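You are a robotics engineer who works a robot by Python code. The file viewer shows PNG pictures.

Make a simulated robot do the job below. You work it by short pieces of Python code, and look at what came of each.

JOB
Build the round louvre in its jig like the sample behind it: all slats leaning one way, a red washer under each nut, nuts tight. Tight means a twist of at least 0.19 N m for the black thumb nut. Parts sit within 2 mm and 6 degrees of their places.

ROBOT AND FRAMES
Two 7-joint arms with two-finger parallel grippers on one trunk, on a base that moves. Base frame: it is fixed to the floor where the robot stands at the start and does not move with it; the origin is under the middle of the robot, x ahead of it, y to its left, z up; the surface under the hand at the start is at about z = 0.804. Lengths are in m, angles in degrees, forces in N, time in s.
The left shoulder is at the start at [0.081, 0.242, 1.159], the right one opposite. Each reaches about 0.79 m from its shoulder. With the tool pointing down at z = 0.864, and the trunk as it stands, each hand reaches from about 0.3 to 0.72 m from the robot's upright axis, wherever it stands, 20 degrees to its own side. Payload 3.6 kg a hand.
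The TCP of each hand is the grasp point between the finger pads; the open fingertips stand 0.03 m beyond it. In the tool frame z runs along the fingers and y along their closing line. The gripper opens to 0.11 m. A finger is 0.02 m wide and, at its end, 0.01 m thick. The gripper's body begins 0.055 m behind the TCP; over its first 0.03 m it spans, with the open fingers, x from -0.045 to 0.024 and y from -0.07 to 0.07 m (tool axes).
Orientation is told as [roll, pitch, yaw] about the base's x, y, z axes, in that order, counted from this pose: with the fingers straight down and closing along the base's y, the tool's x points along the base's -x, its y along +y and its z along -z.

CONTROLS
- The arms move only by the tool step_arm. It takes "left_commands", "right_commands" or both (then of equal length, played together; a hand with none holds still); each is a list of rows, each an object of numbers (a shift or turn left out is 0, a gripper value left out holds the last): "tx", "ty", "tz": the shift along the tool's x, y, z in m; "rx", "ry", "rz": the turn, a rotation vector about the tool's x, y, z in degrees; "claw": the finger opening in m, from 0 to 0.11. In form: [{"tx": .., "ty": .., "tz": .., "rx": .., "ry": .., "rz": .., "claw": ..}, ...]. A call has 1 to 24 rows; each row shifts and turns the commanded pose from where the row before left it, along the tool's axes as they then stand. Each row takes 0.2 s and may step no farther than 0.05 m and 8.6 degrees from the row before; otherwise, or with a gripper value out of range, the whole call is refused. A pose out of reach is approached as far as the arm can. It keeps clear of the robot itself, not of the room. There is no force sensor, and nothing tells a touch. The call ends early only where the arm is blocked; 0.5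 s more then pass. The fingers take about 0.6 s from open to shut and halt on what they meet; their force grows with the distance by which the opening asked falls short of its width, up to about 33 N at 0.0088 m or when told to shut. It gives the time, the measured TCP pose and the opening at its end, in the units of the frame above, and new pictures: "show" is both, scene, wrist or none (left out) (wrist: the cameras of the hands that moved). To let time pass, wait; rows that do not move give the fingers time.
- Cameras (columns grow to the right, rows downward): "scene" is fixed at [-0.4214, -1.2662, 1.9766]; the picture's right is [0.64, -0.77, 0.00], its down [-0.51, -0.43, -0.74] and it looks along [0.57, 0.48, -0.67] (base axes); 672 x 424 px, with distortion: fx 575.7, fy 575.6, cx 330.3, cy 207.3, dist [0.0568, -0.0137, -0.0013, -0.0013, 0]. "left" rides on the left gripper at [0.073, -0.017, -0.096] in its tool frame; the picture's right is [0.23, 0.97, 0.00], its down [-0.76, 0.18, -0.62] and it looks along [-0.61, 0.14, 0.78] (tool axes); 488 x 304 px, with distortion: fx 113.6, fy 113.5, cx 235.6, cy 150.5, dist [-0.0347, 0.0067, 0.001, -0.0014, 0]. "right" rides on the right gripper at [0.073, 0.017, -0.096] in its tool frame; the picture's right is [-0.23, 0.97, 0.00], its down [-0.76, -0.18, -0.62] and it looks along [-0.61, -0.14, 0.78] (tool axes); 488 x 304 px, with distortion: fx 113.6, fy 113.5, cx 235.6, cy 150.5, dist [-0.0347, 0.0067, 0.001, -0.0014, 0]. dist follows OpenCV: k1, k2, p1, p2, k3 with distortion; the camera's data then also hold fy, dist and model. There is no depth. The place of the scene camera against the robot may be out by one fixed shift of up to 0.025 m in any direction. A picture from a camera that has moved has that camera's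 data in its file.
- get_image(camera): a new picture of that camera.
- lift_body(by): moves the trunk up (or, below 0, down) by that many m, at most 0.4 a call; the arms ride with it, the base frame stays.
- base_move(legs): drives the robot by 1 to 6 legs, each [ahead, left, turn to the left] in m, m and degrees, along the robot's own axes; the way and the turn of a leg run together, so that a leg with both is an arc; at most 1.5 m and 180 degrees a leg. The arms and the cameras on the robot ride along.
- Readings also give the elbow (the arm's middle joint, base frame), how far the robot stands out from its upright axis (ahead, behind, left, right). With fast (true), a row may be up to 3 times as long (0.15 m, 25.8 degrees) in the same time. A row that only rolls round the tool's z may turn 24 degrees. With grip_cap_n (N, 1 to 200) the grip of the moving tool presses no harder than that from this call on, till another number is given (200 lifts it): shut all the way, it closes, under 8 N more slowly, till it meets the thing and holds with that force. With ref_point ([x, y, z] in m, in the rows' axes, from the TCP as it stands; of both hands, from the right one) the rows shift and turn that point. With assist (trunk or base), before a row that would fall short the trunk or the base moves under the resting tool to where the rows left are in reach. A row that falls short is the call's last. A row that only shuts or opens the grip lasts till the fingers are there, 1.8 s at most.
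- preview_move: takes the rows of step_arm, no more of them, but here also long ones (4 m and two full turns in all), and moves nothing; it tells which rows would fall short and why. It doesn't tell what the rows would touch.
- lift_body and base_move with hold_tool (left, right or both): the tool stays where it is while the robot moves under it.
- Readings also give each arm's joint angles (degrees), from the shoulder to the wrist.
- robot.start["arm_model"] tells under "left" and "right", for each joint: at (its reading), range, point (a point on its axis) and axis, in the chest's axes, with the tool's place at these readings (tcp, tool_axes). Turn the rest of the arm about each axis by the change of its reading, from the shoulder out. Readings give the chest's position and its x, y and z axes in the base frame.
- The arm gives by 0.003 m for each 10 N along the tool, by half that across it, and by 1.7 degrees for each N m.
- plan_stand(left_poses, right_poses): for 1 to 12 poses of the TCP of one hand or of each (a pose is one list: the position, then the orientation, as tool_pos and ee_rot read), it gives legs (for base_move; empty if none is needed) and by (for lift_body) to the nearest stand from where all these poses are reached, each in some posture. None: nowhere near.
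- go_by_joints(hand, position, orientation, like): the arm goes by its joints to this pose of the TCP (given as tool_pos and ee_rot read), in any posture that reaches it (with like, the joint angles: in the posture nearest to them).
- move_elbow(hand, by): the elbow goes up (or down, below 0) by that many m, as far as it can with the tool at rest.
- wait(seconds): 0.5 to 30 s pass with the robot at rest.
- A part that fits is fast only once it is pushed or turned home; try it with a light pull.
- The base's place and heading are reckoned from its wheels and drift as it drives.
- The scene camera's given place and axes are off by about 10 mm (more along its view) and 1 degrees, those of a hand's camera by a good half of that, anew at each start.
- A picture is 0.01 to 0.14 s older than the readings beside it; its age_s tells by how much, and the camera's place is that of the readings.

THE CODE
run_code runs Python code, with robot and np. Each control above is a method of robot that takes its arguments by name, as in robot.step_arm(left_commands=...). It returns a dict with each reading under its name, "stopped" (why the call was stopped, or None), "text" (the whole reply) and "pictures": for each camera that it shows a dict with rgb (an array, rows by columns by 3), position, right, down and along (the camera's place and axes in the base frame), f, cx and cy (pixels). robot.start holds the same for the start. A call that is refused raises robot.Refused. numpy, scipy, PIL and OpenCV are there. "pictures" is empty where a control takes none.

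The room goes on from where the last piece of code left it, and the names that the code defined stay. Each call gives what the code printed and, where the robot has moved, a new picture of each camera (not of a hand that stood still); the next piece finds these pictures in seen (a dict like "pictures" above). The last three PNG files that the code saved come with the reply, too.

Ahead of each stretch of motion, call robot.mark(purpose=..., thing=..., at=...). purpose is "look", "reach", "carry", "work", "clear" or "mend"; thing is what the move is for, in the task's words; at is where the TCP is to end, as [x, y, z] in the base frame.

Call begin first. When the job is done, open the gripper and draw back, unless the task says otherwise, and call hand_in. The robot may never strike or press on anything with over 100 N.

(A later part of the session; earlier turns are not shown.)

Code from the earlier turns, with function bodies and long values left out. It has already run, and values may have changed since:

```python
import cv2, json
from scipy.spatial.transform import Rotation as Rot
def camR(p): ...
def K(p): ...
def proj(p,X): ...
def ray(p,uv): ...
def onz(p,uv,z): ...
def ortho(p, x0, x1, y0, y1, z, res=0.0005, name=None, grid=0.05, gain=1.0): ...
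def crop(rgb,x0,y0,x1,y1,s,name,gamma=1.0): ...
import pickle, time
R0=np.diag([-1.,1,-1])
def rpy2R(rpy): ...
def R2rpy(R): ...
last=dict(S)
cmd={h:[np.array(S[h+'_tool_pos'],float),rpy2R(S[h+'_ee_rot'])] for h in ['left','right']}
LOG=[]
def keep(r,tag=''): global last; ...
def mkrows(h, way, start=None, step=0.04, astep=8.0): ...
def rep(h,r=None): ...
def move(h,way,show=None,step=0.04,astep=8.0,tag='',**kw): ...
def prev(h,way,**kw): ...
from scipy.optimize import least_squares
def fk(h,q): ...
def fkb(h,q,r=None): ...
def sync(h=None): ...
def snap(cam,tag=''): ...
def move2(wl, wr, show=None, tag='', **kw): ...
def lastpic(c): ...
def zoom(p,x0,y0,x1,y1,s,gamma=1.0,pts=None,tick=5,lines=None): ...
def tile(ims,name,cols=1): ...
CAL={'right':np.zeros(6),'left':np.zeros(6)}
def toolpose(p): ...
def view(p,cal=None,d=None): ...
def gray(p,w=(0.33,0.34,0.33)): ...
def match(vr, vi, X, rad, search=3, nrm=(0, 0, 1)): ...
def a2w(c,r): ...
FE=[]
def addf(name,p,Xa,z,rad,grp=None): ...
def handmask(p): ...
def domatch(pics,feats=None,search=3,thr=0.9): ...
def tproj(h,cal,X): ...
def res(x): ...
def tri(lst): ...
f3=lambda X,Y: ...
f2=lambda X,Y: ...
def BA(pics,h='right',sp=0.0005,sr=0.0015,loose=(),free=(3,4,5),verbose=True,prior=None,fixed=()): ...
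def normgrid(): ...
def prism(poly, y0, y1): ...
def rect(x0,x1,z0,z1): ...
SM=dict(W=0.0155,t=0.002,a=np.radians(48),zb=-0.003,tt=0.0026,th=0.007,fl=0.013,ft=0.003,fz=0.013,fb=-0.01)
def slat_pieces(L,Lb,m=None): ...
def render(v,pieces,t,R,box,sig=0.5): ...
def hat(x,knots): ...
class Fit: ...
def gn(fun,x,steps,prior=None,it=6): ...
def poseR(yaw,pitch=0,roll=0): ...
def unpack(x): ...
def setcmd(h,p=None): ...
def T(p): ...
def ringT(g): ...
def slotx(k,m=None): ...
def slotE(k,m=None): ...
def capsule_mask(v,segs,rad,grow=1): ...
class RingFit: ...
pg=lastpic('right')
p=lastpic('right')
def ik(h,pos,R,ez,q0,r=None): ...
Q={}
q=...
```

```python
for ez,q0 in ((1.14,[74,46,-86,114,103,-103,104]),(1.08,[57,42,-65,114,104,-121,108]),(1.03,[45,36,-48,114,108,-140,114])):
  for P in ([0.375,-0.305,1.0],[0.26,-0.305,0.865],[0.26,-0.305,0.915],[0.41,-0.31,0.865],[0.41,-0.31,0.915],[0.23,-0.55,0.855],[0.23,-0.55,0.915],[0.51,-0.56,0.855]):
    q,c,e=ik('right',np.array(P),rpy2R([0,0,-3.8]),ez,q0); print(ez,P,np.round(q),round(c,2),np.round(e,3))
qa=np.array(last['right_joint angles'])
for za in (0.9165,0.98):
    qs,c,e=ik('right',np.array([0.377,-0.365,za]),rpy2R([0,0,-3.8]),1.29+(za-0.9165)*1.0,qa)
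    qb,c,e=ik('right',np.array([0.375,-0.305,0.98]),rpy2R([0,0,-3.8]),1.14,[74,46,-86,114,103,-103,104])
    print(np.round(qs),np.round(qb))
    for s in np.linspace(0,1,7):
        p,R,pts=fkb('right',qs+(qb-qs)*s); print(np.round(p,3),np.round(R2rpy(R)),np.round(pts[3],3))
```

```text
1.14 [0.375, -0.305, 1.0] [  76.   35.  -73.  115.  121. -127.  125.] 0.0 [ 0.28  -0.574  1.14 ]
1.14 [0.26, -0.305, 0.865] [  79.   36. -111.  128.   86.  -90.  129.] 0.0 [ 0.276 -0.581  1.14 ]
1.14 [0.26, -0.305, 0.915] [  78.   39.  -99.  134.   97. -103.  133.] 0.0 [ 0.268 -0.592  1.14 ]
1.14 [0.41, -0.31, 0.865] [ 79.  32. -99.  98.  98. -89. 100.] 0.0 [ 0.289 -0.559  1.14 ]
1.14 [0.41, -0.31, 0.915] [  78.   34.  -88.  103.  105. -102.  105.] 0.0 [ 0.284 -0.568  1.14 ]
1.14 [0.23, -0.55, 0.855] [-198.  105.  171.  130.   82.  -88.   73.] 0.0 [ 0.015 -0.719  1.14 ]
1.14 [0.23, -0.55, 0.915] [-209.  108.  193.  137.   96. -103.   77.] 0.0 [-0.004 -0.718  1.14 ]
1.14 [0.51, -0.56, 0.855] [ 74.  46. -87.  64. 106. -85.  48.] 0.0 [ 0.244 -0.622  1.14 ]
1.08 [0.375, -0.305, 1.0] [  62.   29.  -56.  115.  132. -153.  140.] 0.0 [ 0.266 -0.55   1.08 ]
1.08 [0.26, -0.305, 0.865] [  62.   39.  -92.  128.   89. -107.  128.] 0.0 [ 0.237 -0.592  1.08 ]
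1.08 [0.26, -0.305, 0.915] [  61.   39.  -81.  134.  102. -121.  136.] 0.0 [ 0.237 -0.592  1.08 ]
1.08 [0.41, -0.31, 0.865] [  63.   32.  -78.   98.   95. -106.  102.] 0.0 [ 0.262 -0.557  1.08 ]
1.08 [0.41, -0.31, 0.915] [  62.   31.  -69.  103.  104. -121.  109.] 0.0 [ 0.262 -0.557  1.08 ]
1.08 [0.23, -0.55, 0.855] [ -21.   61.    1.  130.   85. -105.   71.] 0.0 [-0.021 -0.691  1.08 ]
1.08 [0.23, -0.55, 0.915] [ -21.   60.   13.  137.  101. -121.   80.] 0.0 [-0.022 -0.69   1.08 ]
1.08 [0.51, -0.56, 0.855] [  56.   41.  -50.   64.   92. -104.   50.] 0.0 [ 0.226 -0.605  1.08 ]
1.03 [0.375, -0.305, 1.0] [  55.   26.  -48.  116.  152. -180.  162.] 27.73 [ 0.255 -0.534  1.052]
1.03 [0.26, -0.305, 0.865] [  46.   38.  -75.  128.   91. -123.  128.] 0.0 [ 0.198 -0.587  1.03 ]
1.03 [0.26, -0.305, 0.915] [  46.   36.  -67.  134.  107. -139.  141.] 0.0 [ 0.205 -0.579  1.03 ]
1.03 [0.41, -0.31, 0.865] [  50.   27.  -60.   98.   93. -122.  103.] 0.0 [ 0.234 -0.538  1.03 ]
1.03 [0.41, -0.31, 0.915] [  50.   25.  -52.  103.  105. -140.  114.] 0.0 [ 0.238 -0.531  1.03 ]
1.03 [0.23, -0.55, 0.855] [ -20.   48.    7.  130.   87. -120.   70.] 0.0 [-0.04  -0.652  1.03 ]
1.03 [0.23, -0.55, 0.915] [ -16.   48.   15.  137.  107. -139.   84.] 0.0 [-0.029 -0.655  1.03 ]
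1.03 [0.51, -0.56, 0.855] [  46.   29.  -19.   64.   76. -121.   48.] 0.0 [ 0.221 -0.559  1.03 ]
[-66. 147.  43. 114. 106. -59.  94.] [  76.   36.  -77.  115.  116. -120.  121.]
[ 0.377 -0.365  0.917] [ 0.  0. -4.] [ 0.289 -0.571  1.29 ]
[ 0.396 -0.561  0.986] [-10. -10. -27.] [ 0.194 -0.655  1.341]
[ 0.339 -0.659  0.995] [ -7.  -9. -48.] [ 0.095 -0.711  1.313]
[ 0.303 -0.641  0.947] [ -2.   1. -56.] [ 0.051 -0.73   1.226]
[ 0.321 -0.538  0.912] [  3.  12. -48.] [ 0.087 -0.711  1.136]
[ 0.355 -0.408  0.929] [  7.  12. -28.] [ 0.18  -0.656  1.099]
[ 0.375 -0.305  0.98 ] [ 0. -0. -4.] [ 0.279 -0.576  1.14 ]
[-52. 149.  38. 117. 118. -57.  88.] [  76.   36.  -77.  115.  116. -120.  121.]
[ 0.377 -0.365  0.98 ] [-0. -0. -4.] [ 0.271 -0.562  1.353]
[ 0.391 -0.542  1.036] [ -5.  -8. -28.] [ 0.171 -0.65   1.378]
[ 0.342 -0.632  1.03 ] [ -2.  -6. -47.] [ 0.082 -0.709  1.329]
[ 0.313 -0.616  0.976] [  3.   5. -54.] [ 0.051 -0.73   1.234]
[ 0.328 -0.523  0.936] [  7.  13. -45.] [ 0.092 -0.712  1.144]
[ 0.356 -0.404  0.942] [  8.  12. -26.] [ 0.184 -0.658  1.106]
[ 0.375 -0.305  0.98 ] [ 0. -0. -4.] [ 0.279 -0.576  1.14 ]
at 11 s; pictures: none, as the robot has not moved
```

```python
setcmd('right')
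robot.mark(purpose='mend',thing='right arm posture (shoulder at its limit), slat in hand',at=[0.375,-0.305,0.97])
r=move('right',[([0.377,-0.38,0.965],[0,0,-3.8])])
qb,c,e=ik('right',np.array([0.375,-0.305,0.97]),rpy2R([0,0,-3.8]),1.12,[74,46,-86,114,103,-103,104]); print(np.round(qb))
r=keep(robot.go_by_joints(hand='right',position=[0.375,-0.305,0.97],orientation=[0,0,-3.8],like=[float(a) for a in qb])); print(r['text'])
p=snap('right','high6'); print(T(p))
```

```text
t 12.2 right pos [0.376, -0.3799, 0.9663] rot [-0.4, -0.1, -3.6] open 0.0028 err mm [-1.   0.1  1.3] stopped None
[  71.   35.  -73.  114.  115. -124.  122.]
Traceback (most recent call last):
  File "code25", line 6, in <module>
    r=keep(robot.go_by_joints(hand='right',position=[0.375,-0.305,0.97],orientation=[0,0,-3.8],like=[float(a) for a in qb])); print(r['text'])
           ~~~~~~~~~~~~~~~~~~^^^^^^^^^^^^^^^^^^^^^^^^^^^^^^^^^^^^^^^^^^^^^^^^^^^^^^^^^^^^^^^^^^^^^^^^^^^^^^^^^^^^^^^^^^^^^^
Refused: it found no way there; nothing moved
at 12 s; pictures: scene, right
```

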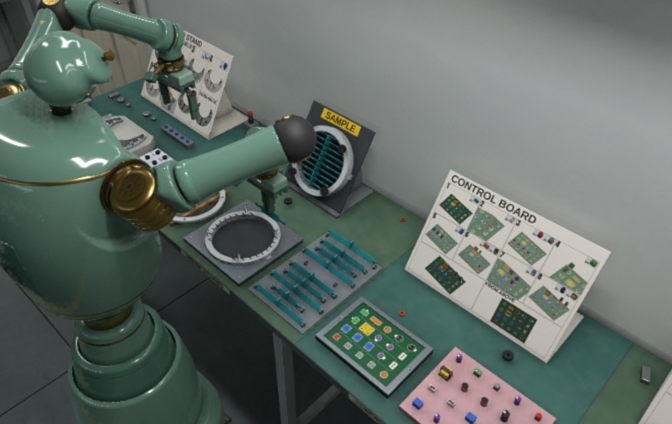

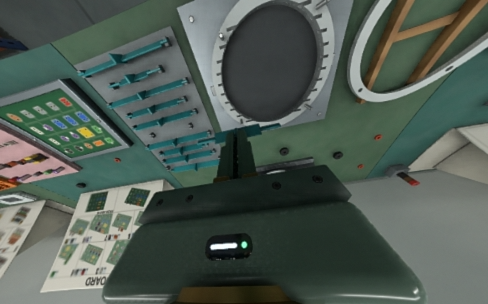

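```python
pp=snap('right','high6a')
qa=np.array(last['right_joint angles']); print(qa)
for P,ez in (([0.31,-0.52,0.97],1.12),([0.33,-0.48,0.98],1.12),([0.31,-0.56,0.97],1.12),([0.36,-0.5,0.98],1.12)):
    qb,c,e=ik('right',np.array(P),rpy2R([0,0,-3.8]),ez,[40,55,-40,120,110,-120,80]); print(P,np.round(qb),round(c,2))
    a=fkb('right',qa)[0]; b=np.array(P); W=np.array([fkb('right',qa+(qb-qa)*s)[0] for s in np.linspace(0,1,21)])
    u=np.clip((W-a)@(b-a)/((b-a)@(b-a)),0,1); print('  dev',np.linalg.norm(W-(a+u[:,None]*(b-a)),axis=1).max(),'minz',W[:,2].min())
```

```text
[-57.5 142.9  42.9 117.4 113.5 -63.8  90.7]
[0.31, -0.52, 0.97] [  26.   69.  -25.  129.  116. -124.   93.] 0.0
  dev 0.10909430435101383 minz 0.9675062890746655
[0.33, -0.48, 0.98] [  45.   64.  -42.  127.  119. -127.  102.] 0.0
  dev 0.15442143937395134 minz 0.9675062890746655
[0.31, -0.56, 0.97] [  13.   70.   -9.  125.  116. -124.   84.] 0.0
  dev 0.07882652658957649 minz 0.9675062890746655
[0.36, -0.5, 0.98] [  47.   63.  -42.  120.  118. -127.   95.] 0.0
  dev 0.15769862346798247 minz 0.9675062890746655
at 12 s; pictures: none, as the robot has not moved
```

```python
robot.mark(purpose='mend',thing='right arm posture (shoulder at its limit), slat in hand',at=[0.33,-0.48,0.98])
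r=keep(robot.go_by_joints(hand='right',position=[0.33,-0.48,0.98],orientation=[0,0,-3.8],like=[45,64,-42,127,119,-127,102])); print(r['text'])
p=snap('right','high6b'); print(T(p))
cmd['right']=[np.array([0.33,-0.48,0.98]),rpy2R([0,0,-3.8])]
prev('right',[([0.375,-0.305,0.915],[0,0,-3.8]),([0.41,-0.31,0.865],[0,0,-3.8]),([0.26,-0.30,0.915],[0,0,-3.8]),([0.23,-0.55,0.915],[0,0,-3.8]),([0.51,-0.56,0.855],[0,0,-3.8])])
```

```text
t: 16.7
left_tool_pos: [0.3999, -0.0203, 1.1221]
left_ee_rot: [0.0, 0.1, 0.0]
left_opening: 0.11
left_joint angles: [123.7, 36.9, -108.7, 108.9, 140.2, -98.4, 97.1]
left_elbow: [0.2607, 0.235, 1.3412]
right_tool_pos: [0.331, -0.479, 0.9794]
right_ee_rot: [0.1, 0.1, -3.6]
right_opening: 0.0028
right_joint angles: [47.0, 64.9, -44.9, 127.2, 117.8, -124.6, 100.3]
right_elbow: [0.1384, -0.691, 1.1249]
trunk travel left (down, up): [-0.345, 0.418]
robot x, y, heading: [-0.0381, -0.1761, 0.1]
stands out: [0.493, 0.303, 0.476, 0.591]
chest position: [0.0028, -0.1766, 1.2302]
chest axes: [[0.9938, 0.0017, -0.1114], [-0.0017, 1.0, 0.0001], [0.1114, 0.0001, 0.9938]]
(array([ 0.3311, -0.4794,  0.9801]), array([ 0.1 ,  0.12, -3.63]))
every row is in reach
at 17 s; pictures: scene, right
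```

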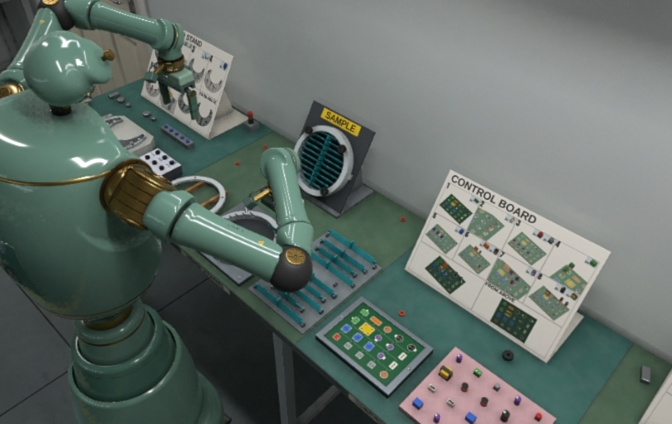

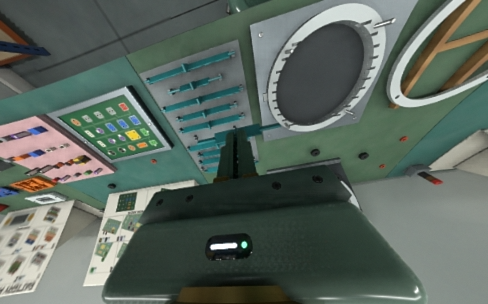

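```python
robot.mark(purpose='carry',thing='shortest slat to the far slot',at=[0.335,-0.305,0.895])
r=move('right',[([0.335,-0.305,0.895],[0,0,-3.8])],show='wrist',tag='mid6'); print(r['right_joint angles'],r['right_elbow'])
RP=[p for p in LOG if p['cam']=='right' and p['tag']!='grip6']
print([p['tag'] for p in RP])
new=[p for p in RP if 'd' not in p]
def heldmask(p,L=0.19):
    v=view(p); t,R=v['T']; m=handmask(p)
    X=np.array([[a,b,c] for a in (-0.012,0.008) for b in (-L/2-0.002,L/2+0.002) for c in (0.029,0.05)])
    cv2.fillConvexPoly(m,cv2.convexHull(np.round(proj(v,t+X@R.T)).astype(np.int32)),1); return m
domatch(new); BA(RP,loose=[RP[0]],prior=(CAL['right'].copy(),np.array([1,1,1,.02,.02,.02])))
p=lastpic('right')
ortho(view(p),0.22,0.46,-0.43,-0.18,0.827,0.00025,'a.png',0.05)
```

```text
t 18.1 right pos [0.3354, -0.3027, 0.8961] rot [0.0, 0.1, -3.7] open 0.0028 err mm [0.4 2.3 1.1] stopped None
[49.4, 32.9, -64.0, 117.2, 101.0, -129.8, 121.6] [0.2215, -0.5636, 1.0366]
['start', 'stand1', 'in1', 'over6', 'at6', 'carry6', 'high6a', 'high6b', 'mid6']
cal t [ 5.2 -1.4 -4.2] +- [1000. 1000. 1000.] rot deg [-0.6  -0.27  0.6 ] +- [0.04 0.08 0.11]
  start 25 med 0.03 max 0.15 [0.2 5.1 0.1] [ 0.02  0.   -0.14]
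  stand1 27 med 0.04 max 0.36 [ 0.5  0.8 -0.1] [-0.03 -0.05  0.03]
  in1 29 med 0.02 max 0.13 [-0.6 -0.8 -0.5] [-0.    0.07 -0.06]
  over6 28 med 0.03 max 0.09 [-0.1 -0.4 -0.2] [0.09 0.04 0.02]
  at6 19 med 0.02 max 0.10 [-0.4  0.  -0.2] [ 0.06  0.02 -0.02]
  carry6 20 med 0.03 max 0.09 [0.4 0.7 0.8] [-0.09 -0.05  0.06]
  high6a 28 med 0.03 max 0.16 [0.5 0.6 0.7] [ 0.04 -0.06 -0.02]
  high6b 29 med 0.03 max 0.19 [-0.1 -0.6 -0.7] [ 0.02  0.01 -0.03]
  mid6 16 med 0.04 max 0.22 [-0.2 -0.3  0.1] [-0.12  0.01  0.02]
{'n': 0.808, 'pcb': 0.8165, 'rack': 0.804, 'scr': 0.8268, 'w': 0.8041} [ 0.6  0.4  0.4 11.2  0.6]
at 18 s; pictures: scene, right, a.png
```

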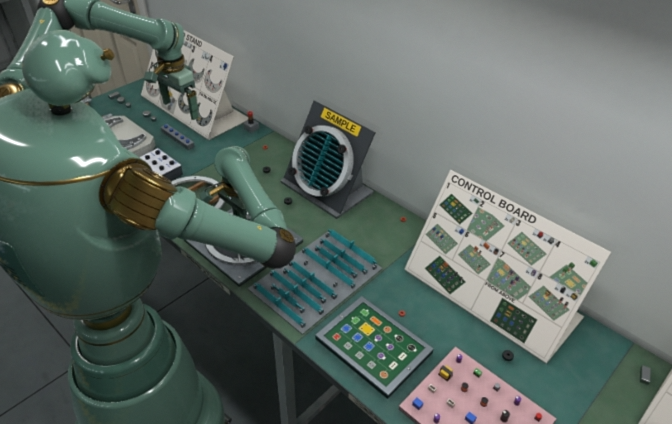

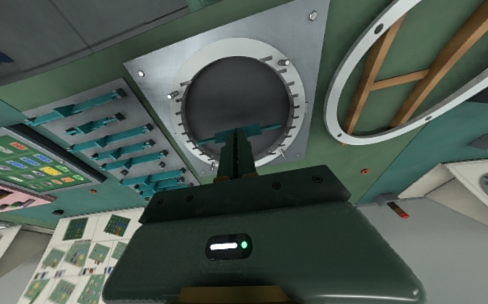

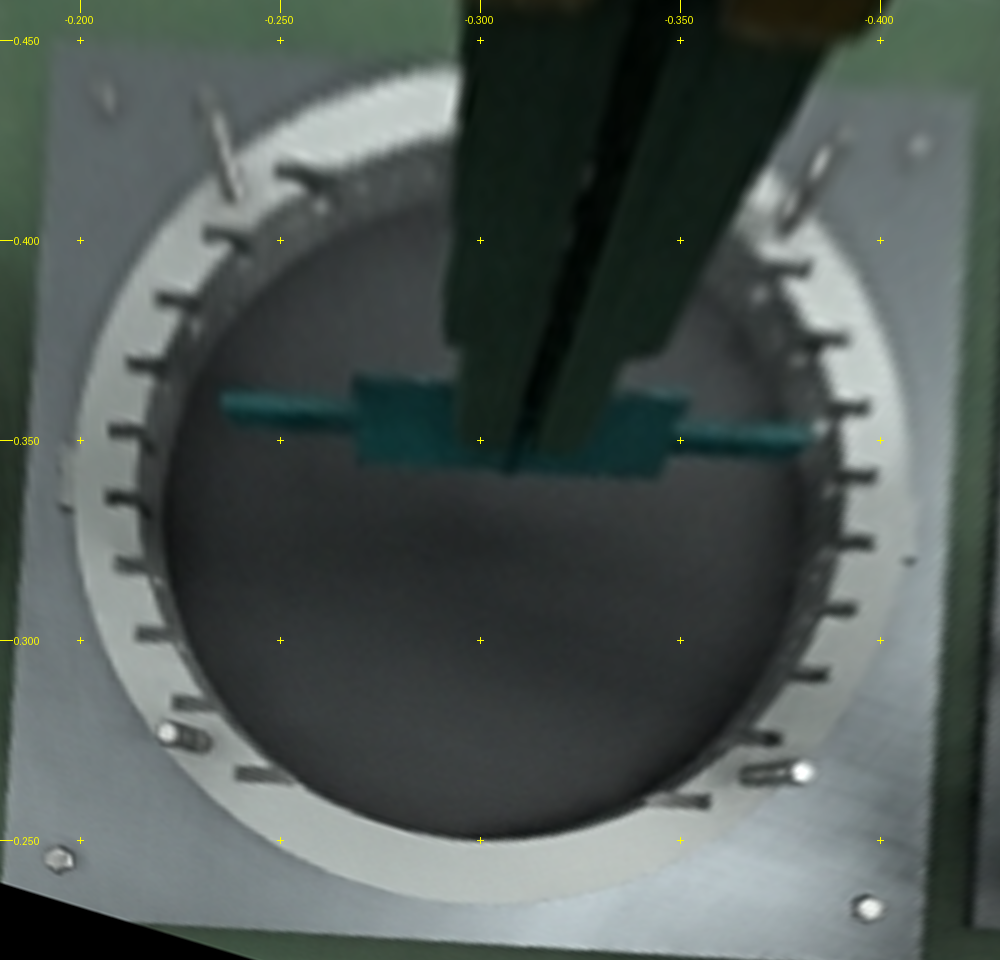

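```python
byt={p['tag']:p for p in RP}
RING=np.array([0.3385,-0.3035,0.827,np.radians(-3.6),0,0]); RM=dict(Ro=0.1045,Ri=0.088,pitch=0.0168,sw=0.0032,E=[0.0595,0.0755,0.086,0.093,0.096])
use=['in1','over6','at6','carry6','high6a','high6b','mid6']
msk={k:(heldmask(byt[k],0.12) if byt[k]['open']<0.01 else handmask(byt[k])) for k in use}
def unp(x):
    return np.r_[x[:4],0,0],dict(Ro=x[4],Ri=x[5],pitch=x[6],sw=x[7],E=list(x[8:13]))
x=np.r_[RING[:4],RM['Ro'],RM['Ri'],RM['pitch'],RM['sw'],RM['E']]
st=np.array([1e-4]*13); st[3]=0.001; st[6]=3e-5
t0=time.time()
for k_ in range(2):
    RF=[RingFit(view(byt[k]),*unp(x),msk[k]) for k in use]
    fun=lambda x,upd: np.concatenate([f.res(*unp(x),upd) for f in RF])
    x,sd,rms=gn(fun,x,st,st*50,it=5); print(np.round(x,5),np.round(sd*1000,2),rms,time.time()-t0)
RING,RM=unp(x)
tile([RF[i].show(4) for i in (3,6,5)],'a.png')
```

```text
[ 0.33931 -0.30312  0.8248  -0.06095  0.10581  0.08961  0.01696  0.00373
  0.06031  0.07718  0.08774  0.09419  0.09731] [0.01 0.01 0.02 0.07 0.01 0.01 0.   0.01 0.05 0.04 0.04 0.04 0.04] 3.902856200343869 52.44239544868469
[ 0.33934 -0.30316  0.82468 -0.06086  0.10588  0.08967  0.01696  0.00375
  0.0604   0.07726  0.08787  0.09425  0.09721] [0.01 0.01 0.01 0.07 0.01 0.01 0.   0.01 0.04 0.04 0.03 0.03 0.03] 4.068199810681668 78.21403908729553
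at 18 s; pictures: a.png
```

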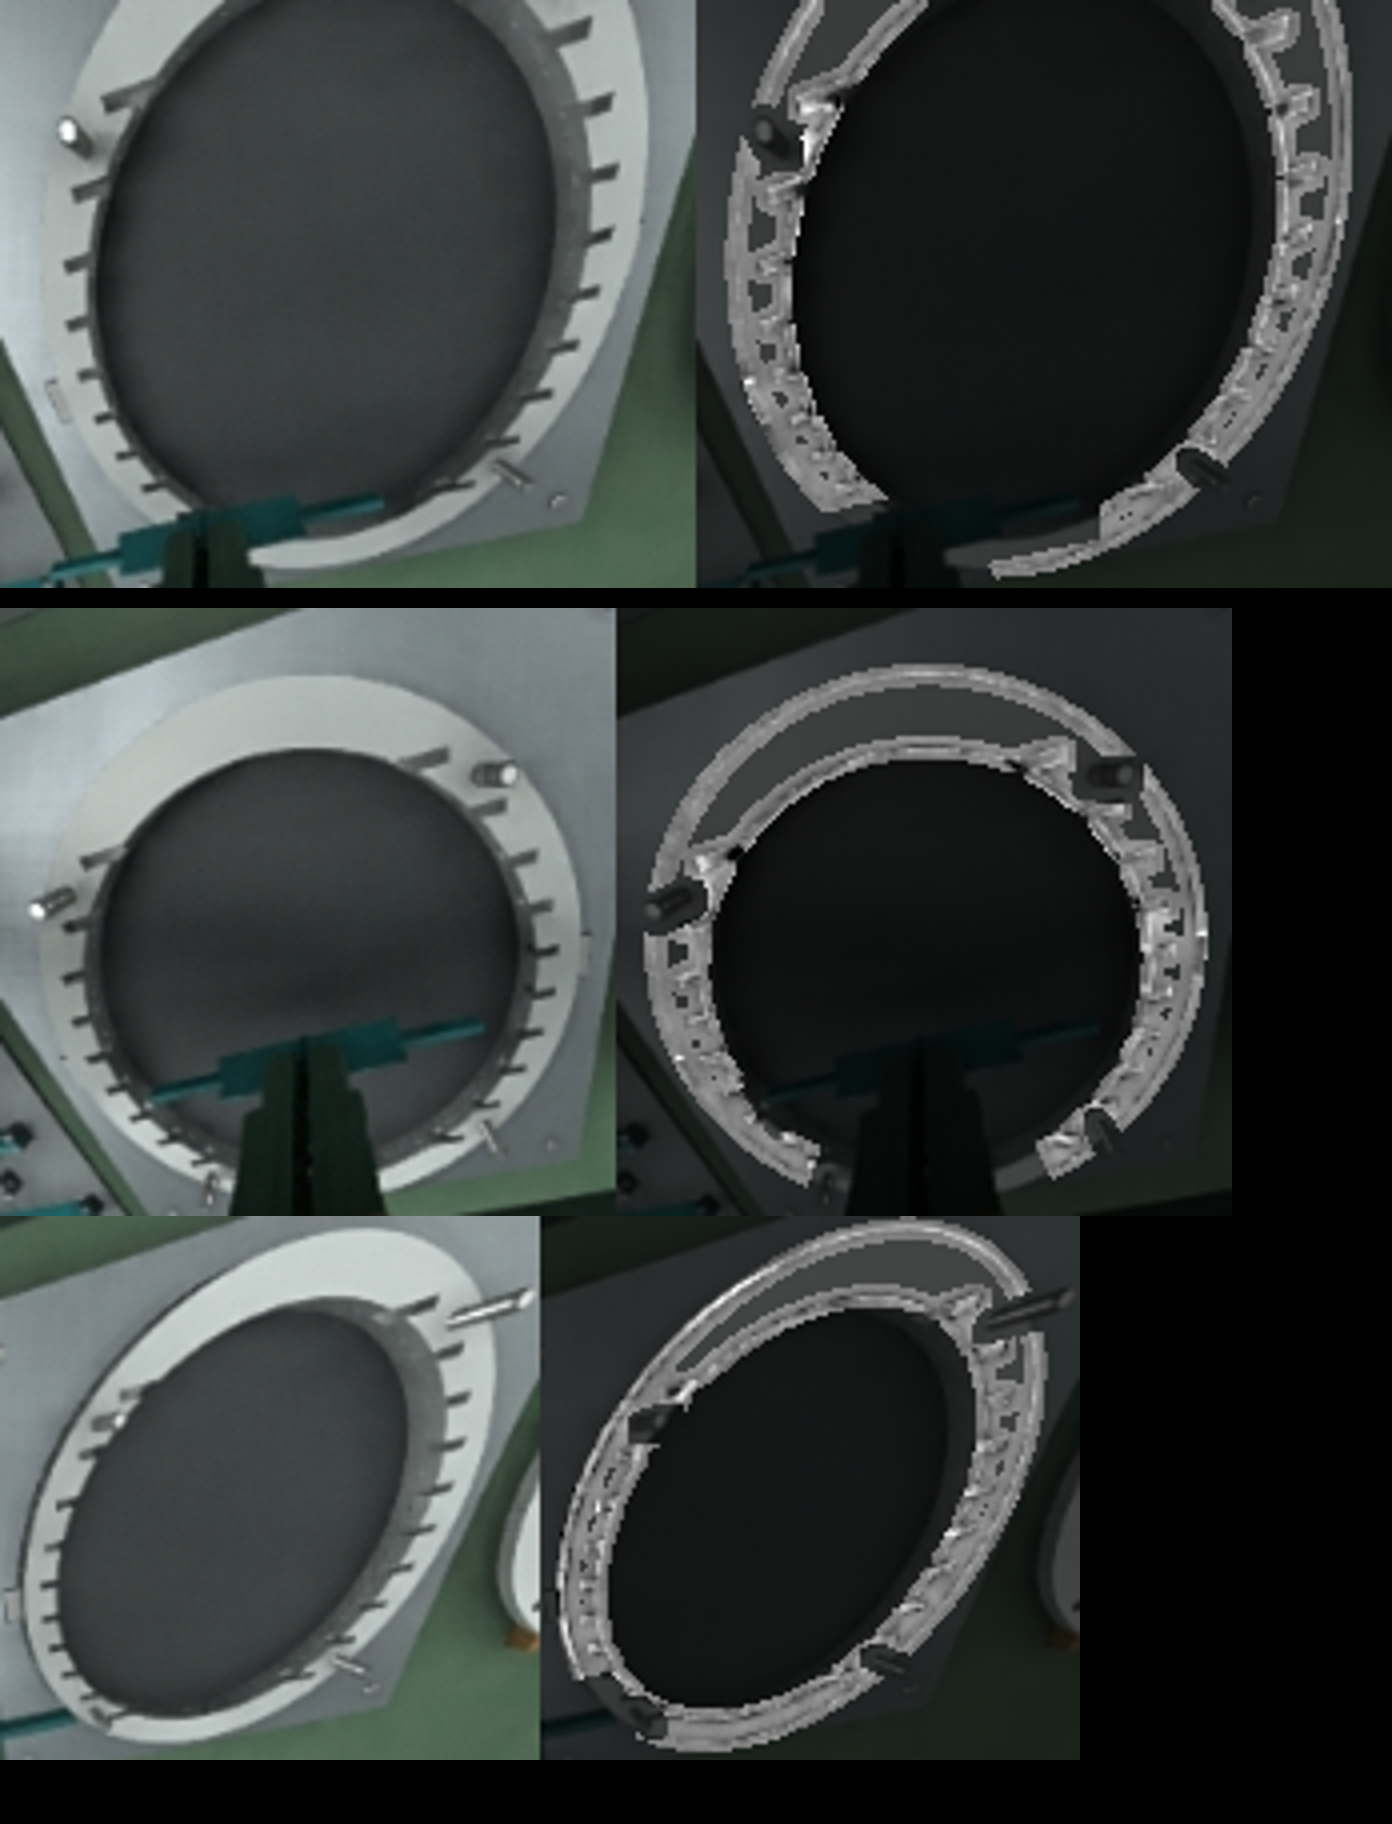

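```python
names=['W','t','a','zb','tt','th','fl','ft','fz']
# joint refit of slat shape: rack slats 2 and 4 (several views) and the held slat
def toolT(p,h):
    t,R=view(p)['T']; Rl=R0@poseR(h[3],h[4],h[5]); return t+R@h[:3],R@Rl
x=np.array([SM[k] for k in names]+[0.8178,0.2641,-0.5484,-0.062,0.1192,0.0653, 0.3239,-0.5523,-0.062,0.149,0.1185, -0.003,0,0.036,0,0,0, 0,0])
def unpack(x):
    m=dict(SM); m.update(dict(zip(names,x[:9]))); z=x[9]; a=slat_pieces(x[13],x[14],m); b=slat_pieces(x[18],x[19],m)
    A=(a,np.array([x[10],x[11],z]),poseR(x[12],x[26])); B=(b,np.array([x[15],x[16],z]),poseR(x[17],x[27]))
    return [A,A,A,B,B,B,(a,*toolT(byt['mid6'],x[20:26])),(a,*toolT(byt['high6a'],x[20:26]))]
vs=['in1','over6','carry6','over6','at6','carry6','mid6','high6a']
st=np.array([1e-4]*len(x)); st[2]=0.01; st[[12,17,23,25]]=0.002; st[[24,26,27]]=0.01
pr=st*40; pr[[24,26,27]]=0.03
t0=time.time()
for rep_ in range(2):
    U=unpack(x); FS=[Fit(view(byt[k]),*U[i],mask=handmask(byt[k])) for i,k in enumerate(vs)]
    def fun(x,upd):
        U=unpack(x); return np.concatenate([f.res(*U[i],upd) for i,f in enumerate(FS)])
    x,sd,rms=gn(fun,x,st,pr,it=4); print(time.time()-t0,rms)
    print(dict(zip(names,np.round(x[:9]*1000,2).tolist())),np.round(x[9:],4),np.round(sd*1000,2))
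tile([f.show(6) for f in FS[-2:]]+[FS[2].show(6),FS[4].show(5)],'a.png',2)
print(T(pg))
```

```text
32.74297499656677 3.7707569354747523
{'W': 17.37, 't': 2.37, 'a': 1089.74, 'zb': -3.66, 'tt': 2.74, 'th': 7.34, 'fl': 12.99, 'ft': 3.49, 'fz': 15.01} [ 8.177e-01  2.642e-01 -5.491e-01 -6.050e-02  1.187e-01  6.540e-02
  3.240e-01 -5.528e-01 -6.080e-02  1.527e-01  1.190e-01 -1.300e-03
 -8.000e-04  3.490e-02  1.320e-02  3.180e-02  2.760e-02  5.400e-03
 -2.700e-03] [1.200e-01 3.000e-02 4.200e+00 8.000e-02 3.000e-02 1.600e-01 5.000e-02
 5.000e-02 8.000e-02 7.000e-02 1.000e-02 3.000e-02 2.700e-01 1.500e-01
 1.100e-01 1.000e-02 2.000e-02 2.100e-01 2.000e-01 1.200e-01 1.500e-01
 9.000e-02 2.400e-01 3.210e+00 1.144e+01 5.260e+00 2.360e+00 2.220e+00]
71.59490084648132 3.7714038282657767
{'W': 17.42, 't': 2.41, 'a': 1091.36, 'zb': -3.74, 'tt': 2.74, 'th': 7.01, 'fl': 13.03, 'ft': 3.37, 'fz': 15.07} [ 8.176e-01  2.642e-01 -5.492e-01 -6.050e-02  1.187e-01  6.540e-02
  3.241e-01 -5.529e-01 -6.060e-02  1.542e-01  1.190e-01 -1.600e-03
 -5.000e-04  3.610e-02 -6.100e-03  9.100e-03 -1.330e-02  5.200e-03
 -2.500e-03] [0.12 0.03 4.07 0.08 0.03 0.11 0.05 0.05 0.07 0.07 0.01 0.03 0.26 0.14
 0.1  0.01 0.02 0.21 0.19 0.12 0.12 0.07 0.21 2.25 9.31 3.95 2.26 2.16]
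(array([ 0.3812, -0.5556,  0.8547]), array([ 0.3, -0.1, -3.7]))
at 18 s; pictures: a.png
```

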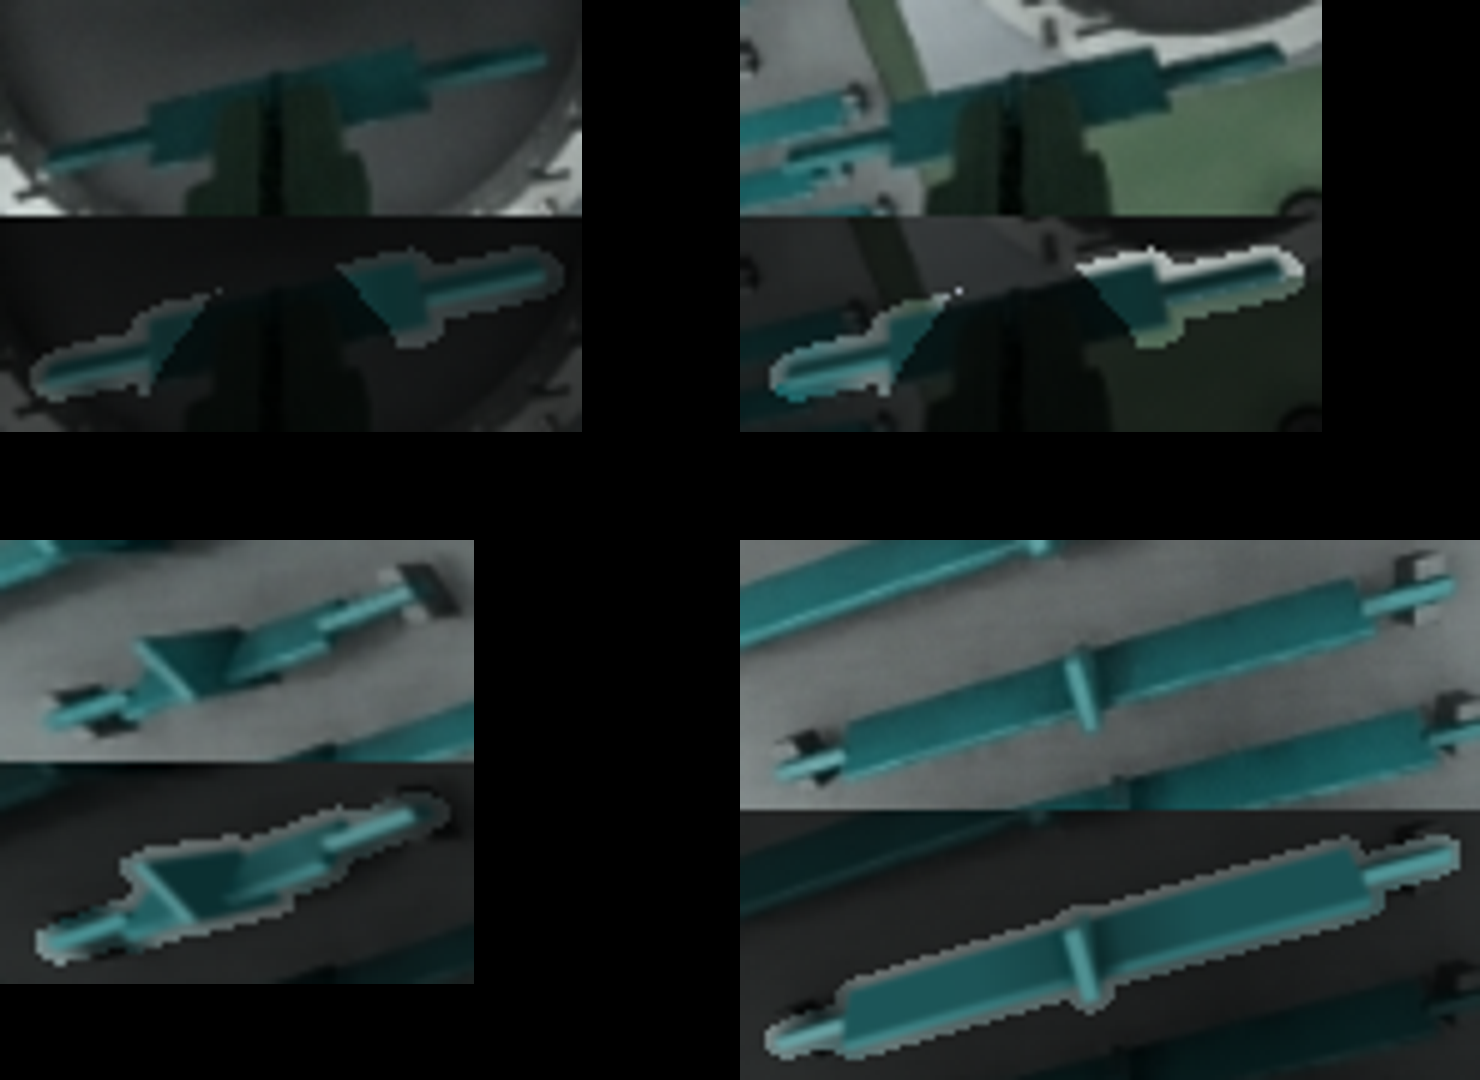

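```python
SM.update(dict(zip(names,x[:9]))); SM['fb']=-0.0115; ZRACK=0.8177
def handmask(p):
    m=np.zeros((304,488),np.uint8); v=view(p); t,R=v['T']; o=p['open']/2
    for sy in (-1,1):
        for prof in (((0.031,0.0095,0.011),(0.004,0.0115,0.013)),((0.008,0.012,0.019),(-0.05,0.014,0.023))):
            X=np.array([[sx*w,sy*(o+dy),z] for sx in (-1,1) for z,w,th in prof for dy in (-0.0015,th)])
            cv2.fillConvexPoly(m,cv2.convexHull(np.round(proj(v,t+X@R.T)).astype(np.int32)),1)
    poly=[(146,190),(325,162),(354,195),(430,285),(430,304),(98,304),(100,285),(135,222)] if p['cam']=='right' else [(0,225),(35,195),(100,150),(345,180),(375,225),(440,304),(0,304)]
    cv2.fillPoly(m,[np.array(poly,np.int32)],1); return cv2.dilate(m,np.ones((3,3),np.uint8))
def gn(fun,x,steps,prior=None,it=6,x0=None,tol=0.15):
    x=np.array(x,float); x0=x.copy() if x0 is None else np.array(x0,float); steps=np.array(steps,float); n=len(x); E=np.eye(n)*steps
    w=np.zeros(n) if prior is None else (steps/np.array(prior))**2
    for k in range(it):
        if k>0: fun(x,True)
        r=fun(x,False); J=np.stack([(fun(x+E[i]*0.3,False)-r)/0.3 for i in range(n)],1)
        s2=max(np.mean(r**2),1e-9)*6; H=J.T@J/s2+np.diag(w)+1e-6*np.eye(n); g=J.T@r/s2+w*(x-x0)/steps
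        d=-np.linalg.solve(H,g); d*=min(1,15/np.abs(d).max())
        c0=r@r/s2+(w*((x-x0)/steps)**2).sum()
        for a in (1,0.5,0.25,0):
            xn=x+a*d*steps; rn=fun(xn,False)
            if rn@rn/s2+(w*((xn-x0)/steps)**2).sum()<=c0: break
        x=xn
        if k>1 and np.abs(a*d).max()<tol: break
    return x,np.sqrt(np.diag(np.linalg.inv(H)))*steps,np.sqrt(np.mean(rn**2))
def locate(p,feats=None,search=2,verbose=True):
    # camera pose from the fixed features
    for k in range(2):
        domatch([p],feats,search=search if k==0 else 1) if k==0 else None
        fs=[f for f in (feats or FE) if id(p) in f['obs'] and len(f['obs'])>=3]
        X=np.array([f['X'] for f in fs]); U=np.array([f['obs'][id(p)][1] for f in fs])
        o=least_squares(lambda d:np.r_[((proj(view(p,None,d*1e-3),X)-U)/0.08).ravel(),d[:3]/0.7,d[3:]/2.0],np.zeros(6),loss='soft_l1',f_scale=1.5,diff_step=None)
        p['d']=o.x*1e-3; break
    if verbose: print('  locate',p['tag'],len(fs),'d mm',np.round(o.x[:3],2),'deg',np.round(np.degrees(o.x[3:]*1e-3),2),'med',np.round(np.median(np.abs(o.fun[:-6]))*0.08,3))
def fit_world(p,pieces,w0,prior,it=6,mask=None):
    # w: x,y,z,yaw,pitch,roll in the world
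    w=np.array(w0,float); st=[1e-4]*3+[0.002,0.01,0.002]; mk=handmask(p) if mask is None else mask
    for k in range(2):
        f=Fit(view(p),pieces,w[:3],poseR(*w[3:]),mask=mk)
        w,sd,rms=gn(lambda w,u:f.res(pieces,w[:3],poseR(*w[3:]),u),w,st,prior,it=it,x0=w0)
    return w,sd,rms,f
def w2h(p,w):
    t,R=view(p)['T']; e=Rot.from_matrix(R0.T@R.T@poseR(*w[3:])).as_euler('xyz'); return np.r_[R.T@(w[:3]-t),e[2],e[1],e[0]]
def fit_hand(p,pieces,h0,prior,it=6,mask=None):
    h=np.array(h0,float); st=[1e-4]*3+[0.002,0.01,0.002]; mk=handmask(p) if mask is None else mask
    for k in range(2):
        f=Fit(view(p),pieces,*toolT(p,h),mask=mk)
        h,sd,rms=gn(lambda h,u:f.res(pieces,*toolT(p,h),u),h,st,prior,it=it,x0=h0)
    return h,sd,rms,f
def fmt(w): return str(np.round(np.array(w[:3])*1000,2))+str(np.round(np.degrees(w[3:]),2))
LEN=[(0.1189,0.0654),(0.1530,0.119)]
pc=slat_pieces(*LEN[0])
locate(pg)
for q in (byt['at6'],pg):
    w,sd,rms,f=fit_world(q,pc,[0.384,-0.556,ZRACK,-0.0605,0,0],[.003,.003,1e-5,.02,.02,1e-4]); print(fmt(w),fmt(sd),rms,'hand',fmt(w2h(q,w)))
hg=w2h(pg,w); ims=[f.show(6)]
for k in ('carry6','high6a','mid6'):
    h,sd,rms,f=fit_hand(byt[k],pc,hg,[.002,.002,0.0002,.01,.02,.004]); print(k,fmt(h),fmt(sd),rms); ims.append(f.show(6))
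tile(ims,'a.png',2)
```

```text
locate grip6 19 d mm [ 0.9  -0.49  0.68] deg [0.05 0.07 0.03] med 0.031
[ 384.62 -556.64  817.7 ][-3.63  0.29 -0.  ] [0.04 0.09 0.01][0.05 0.5  0.01] 3.4228907662790085 hand [-1.67 -0.48 38.43][ 0.    0.32 -0.34]
[ 384.45 -556.84  817.7 ][-3.55  0.52 -0.  ] [0.05 0.11 0.01][0.06 0.63 0.01] 3.456721575760775 hand [-2.35 -0.78 37.65][ 0.11  0.54 -0.35]
carry6 [-2.33 -1.18 37.31][-0.03  1.19 -0.44] [0.11 0.1  0.17][0.13 0.49 0.2 ] 3.6639687098475693
high6a [-2.15 -0.53 37.11][-0.14  0.46 -0.46] [0.09 0.07 0.14][0.11 0.45 0.19] 3.745336304272799
mid6 [-2.25 -0.28 37.35][-0.21  0.3  -0.49] [0.11 0.11 0.17][0.13 0.59 0.21] 2.7729296066375357
at 18 s; pictures: a.png
```

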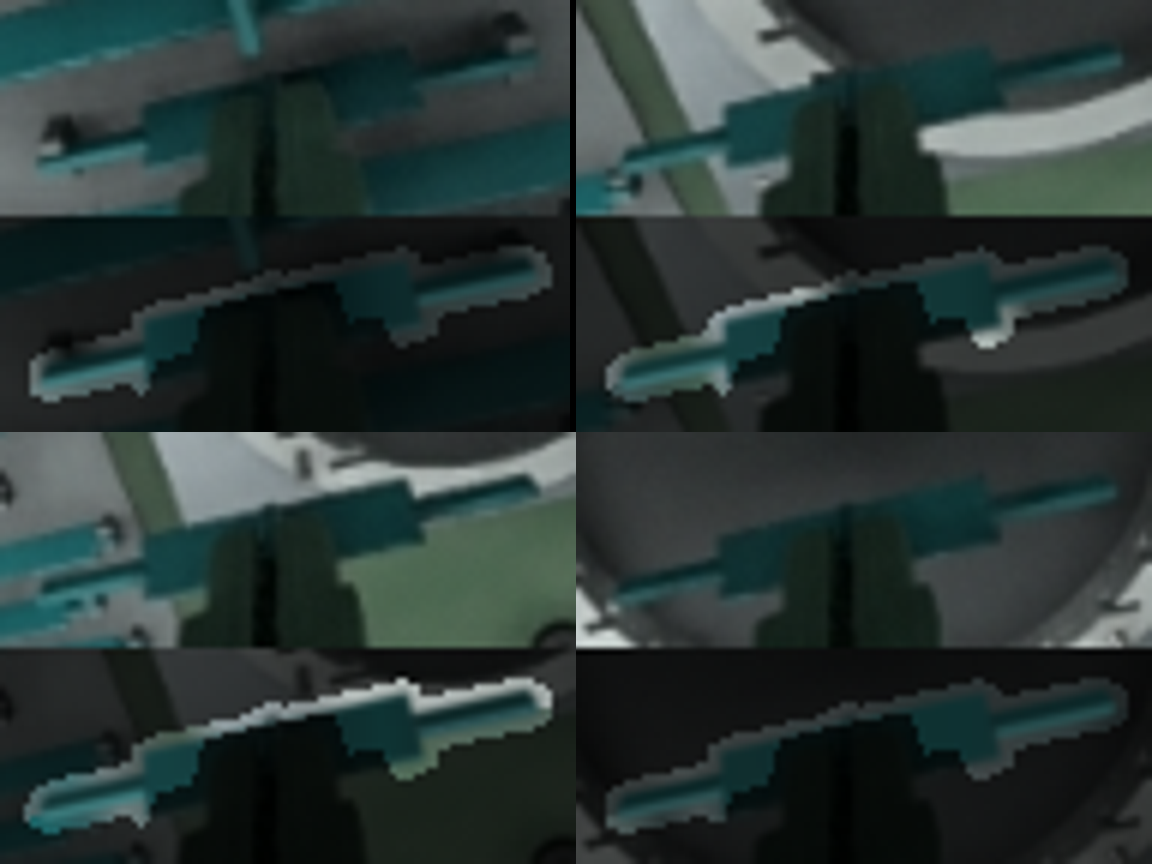

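```python
placed={}   # slot -> (L,Lb)
def slat_mask(v,pieces,t,R,grow=1):
    m=np.zeros((304,488),np.uint8); Rc=camR(v)
    for fs,a,b in pieces:
        P=np.concatenate(fs[-2:]); n=max(1,int((b-a)/0.03)); k=len(P)//2
        for i in range(n):
            Q=P.copy(); Q[:k,1]=a+(b-a)*i/n; Q[k:,1]=a+(b-a)*(i+1)/n; W=Q@R.T+t; C=(W-v['position'])@Rc.T
            if (C[:,2]>0.02).all(): cv2.fillConvexPoly(m,cv2.convexHull(np.round(proj(v,W)).astype(np.int32)),1)
    return cv2.dilate(m,np.ones((2*grow+1,2*grow+1),np.uint8))
def slotT(k,g,dz=0):
    t,R=ringT(g); return t+R@np.array([slotx(k),0,dz]),R
def ringpose(p,h=None,pc=None,it=4,g0=None):
    v=view(p); g0=RING.copy() if g0 is None else g0; g=g0.copy()
    for rep_ in range(2):
        m=handmask(p)
        if h is not None: m|=slat_mask(v,pc,*toolT(p,h))
        for k,l in placed.items(): m|=slat_mask(v,slat_pieces(*l),*slotT(k,g))
        f=RingFit(v,g,RM,m)
        g,sd,rms=gn(lambda g,u:f.res(g,RM,u),g,[1e-4]*3+[0.001]*3,[.003]*3+[.004]*3,it=it,x0=g0)
    return g,sd,rms,f
def rel(p,h,g,k):
    t,R=toolT(p,h); ts,Rs=slotT(k,g); e=Rot.from_matrix(Rs.T@R).as_euler('xyz'); return np.r_[Rs.T@(t-ts),e[2],e[1],e[0]]
def tool_for(k,h,g,dz):
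    ts,Rs=slotT(k,g,dz); Rt=Rs@(R0@poseR(h[3],0,h[5])).T; return ts-Rt@h[:3],Rt
def slot_view(p,g,k,name,h=None,pc=None):
    v=view(p); ims=[]; ts,Rs=slotT(k,g); E=slotE(k); w=RM['sw']/2
    for sy in (-1,1):
        c=proj(v,ts+Rs@np.array([0,sy*(E-0.005),0])); x0,y0=int(c[0])-16,int(c[1])-11
        L=[proj(v,ts+np.array([[-w,sy*(E-0.012),0],[-w,sy*E,0],[w,sy*E,0],[w,sy*(E-0.012),0]])@Rs.T)]
        ims.append(zoom(p,x0,y0,x0+32,y0+22,20,0.8,tick=0)); ims.append(zoom(p,x0,y0,x0+32,y0+22,20,0.8,tick=0,lines=L))
    tile([ims[0],ims[2],ims[1],ims[3]],name,2)
H=np.r_[-0.0023,-0.0006,0.0374,np.radians([-0.1,0.4,-0.4])]
g,sd,rms,f=ringpose(byt['mid6'],H,pc); print(fmt(g),fmt(sd),rms,fmt(RING))
setcmd('right')
tt,Rt=tool_for(0,H,RING,0.010); print(tt,R2rpy(Rt))
robot.mark(purpose='carry',thing='shortest slat to the far slot',at=[float(a) for a in tt])
r=move('right',[(tt+[0,0,0.012],Rt),(tt,Rt,None,0.006)],show='wrist',tag='hov0')
p=lastpic('right'); g,sd,rms,f=ringpose(p,H,pc); print(fmt(g),fmt(sd),rms); print('rel',fmt(rel(p,H,g,0)))
h,sd,rms,f2=fit_hand(p,pc,H,[.002,.002,0.0002,.01,.02,.004]); print(fmt(h),fmt(sd),rms)
slot_view(p,g,0,'a.png'); tile([f.show(3),f2.show(6)],'b.png')
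```

```text
[ 339.42 -303.02  824.73][-3.52  0.01 -0.06] [0.01 0.03 0.04][0.02 0.04 0.04] 3.8386958434542784 [ 339.34 -303.16  824.68][-3.49  0.    0.  ]
[ 0.41325193 -0.30733252  0.87208769] [ 3.99999391e-01 -6.98125675e-04 -3.38722252e+00]
t 19.2 right pos [0.4137, -0.3078, 0.8714] rot [0.4, -0.2, -3.9] open 0.0028 err mm [ 0.4 -0.5 -0.7] stopped None
[ 339.73 -302.42  824.62][-3.53 -0.11  0.1 ] [0.01 0.03 0.02][0.01 0.03 0.03] 4.112102487406745
rel [-0.23 -1.46  9.28][-0.39  0.29 -0.08]
[-1.92 -0.41 36.77][-0.47  2.09 -0.67] [0.09 0.07 0.13][0.11 0.68 0.17] 3.6635745157147475
at 19 s; pictures: scene, right, a.png, b.png
```

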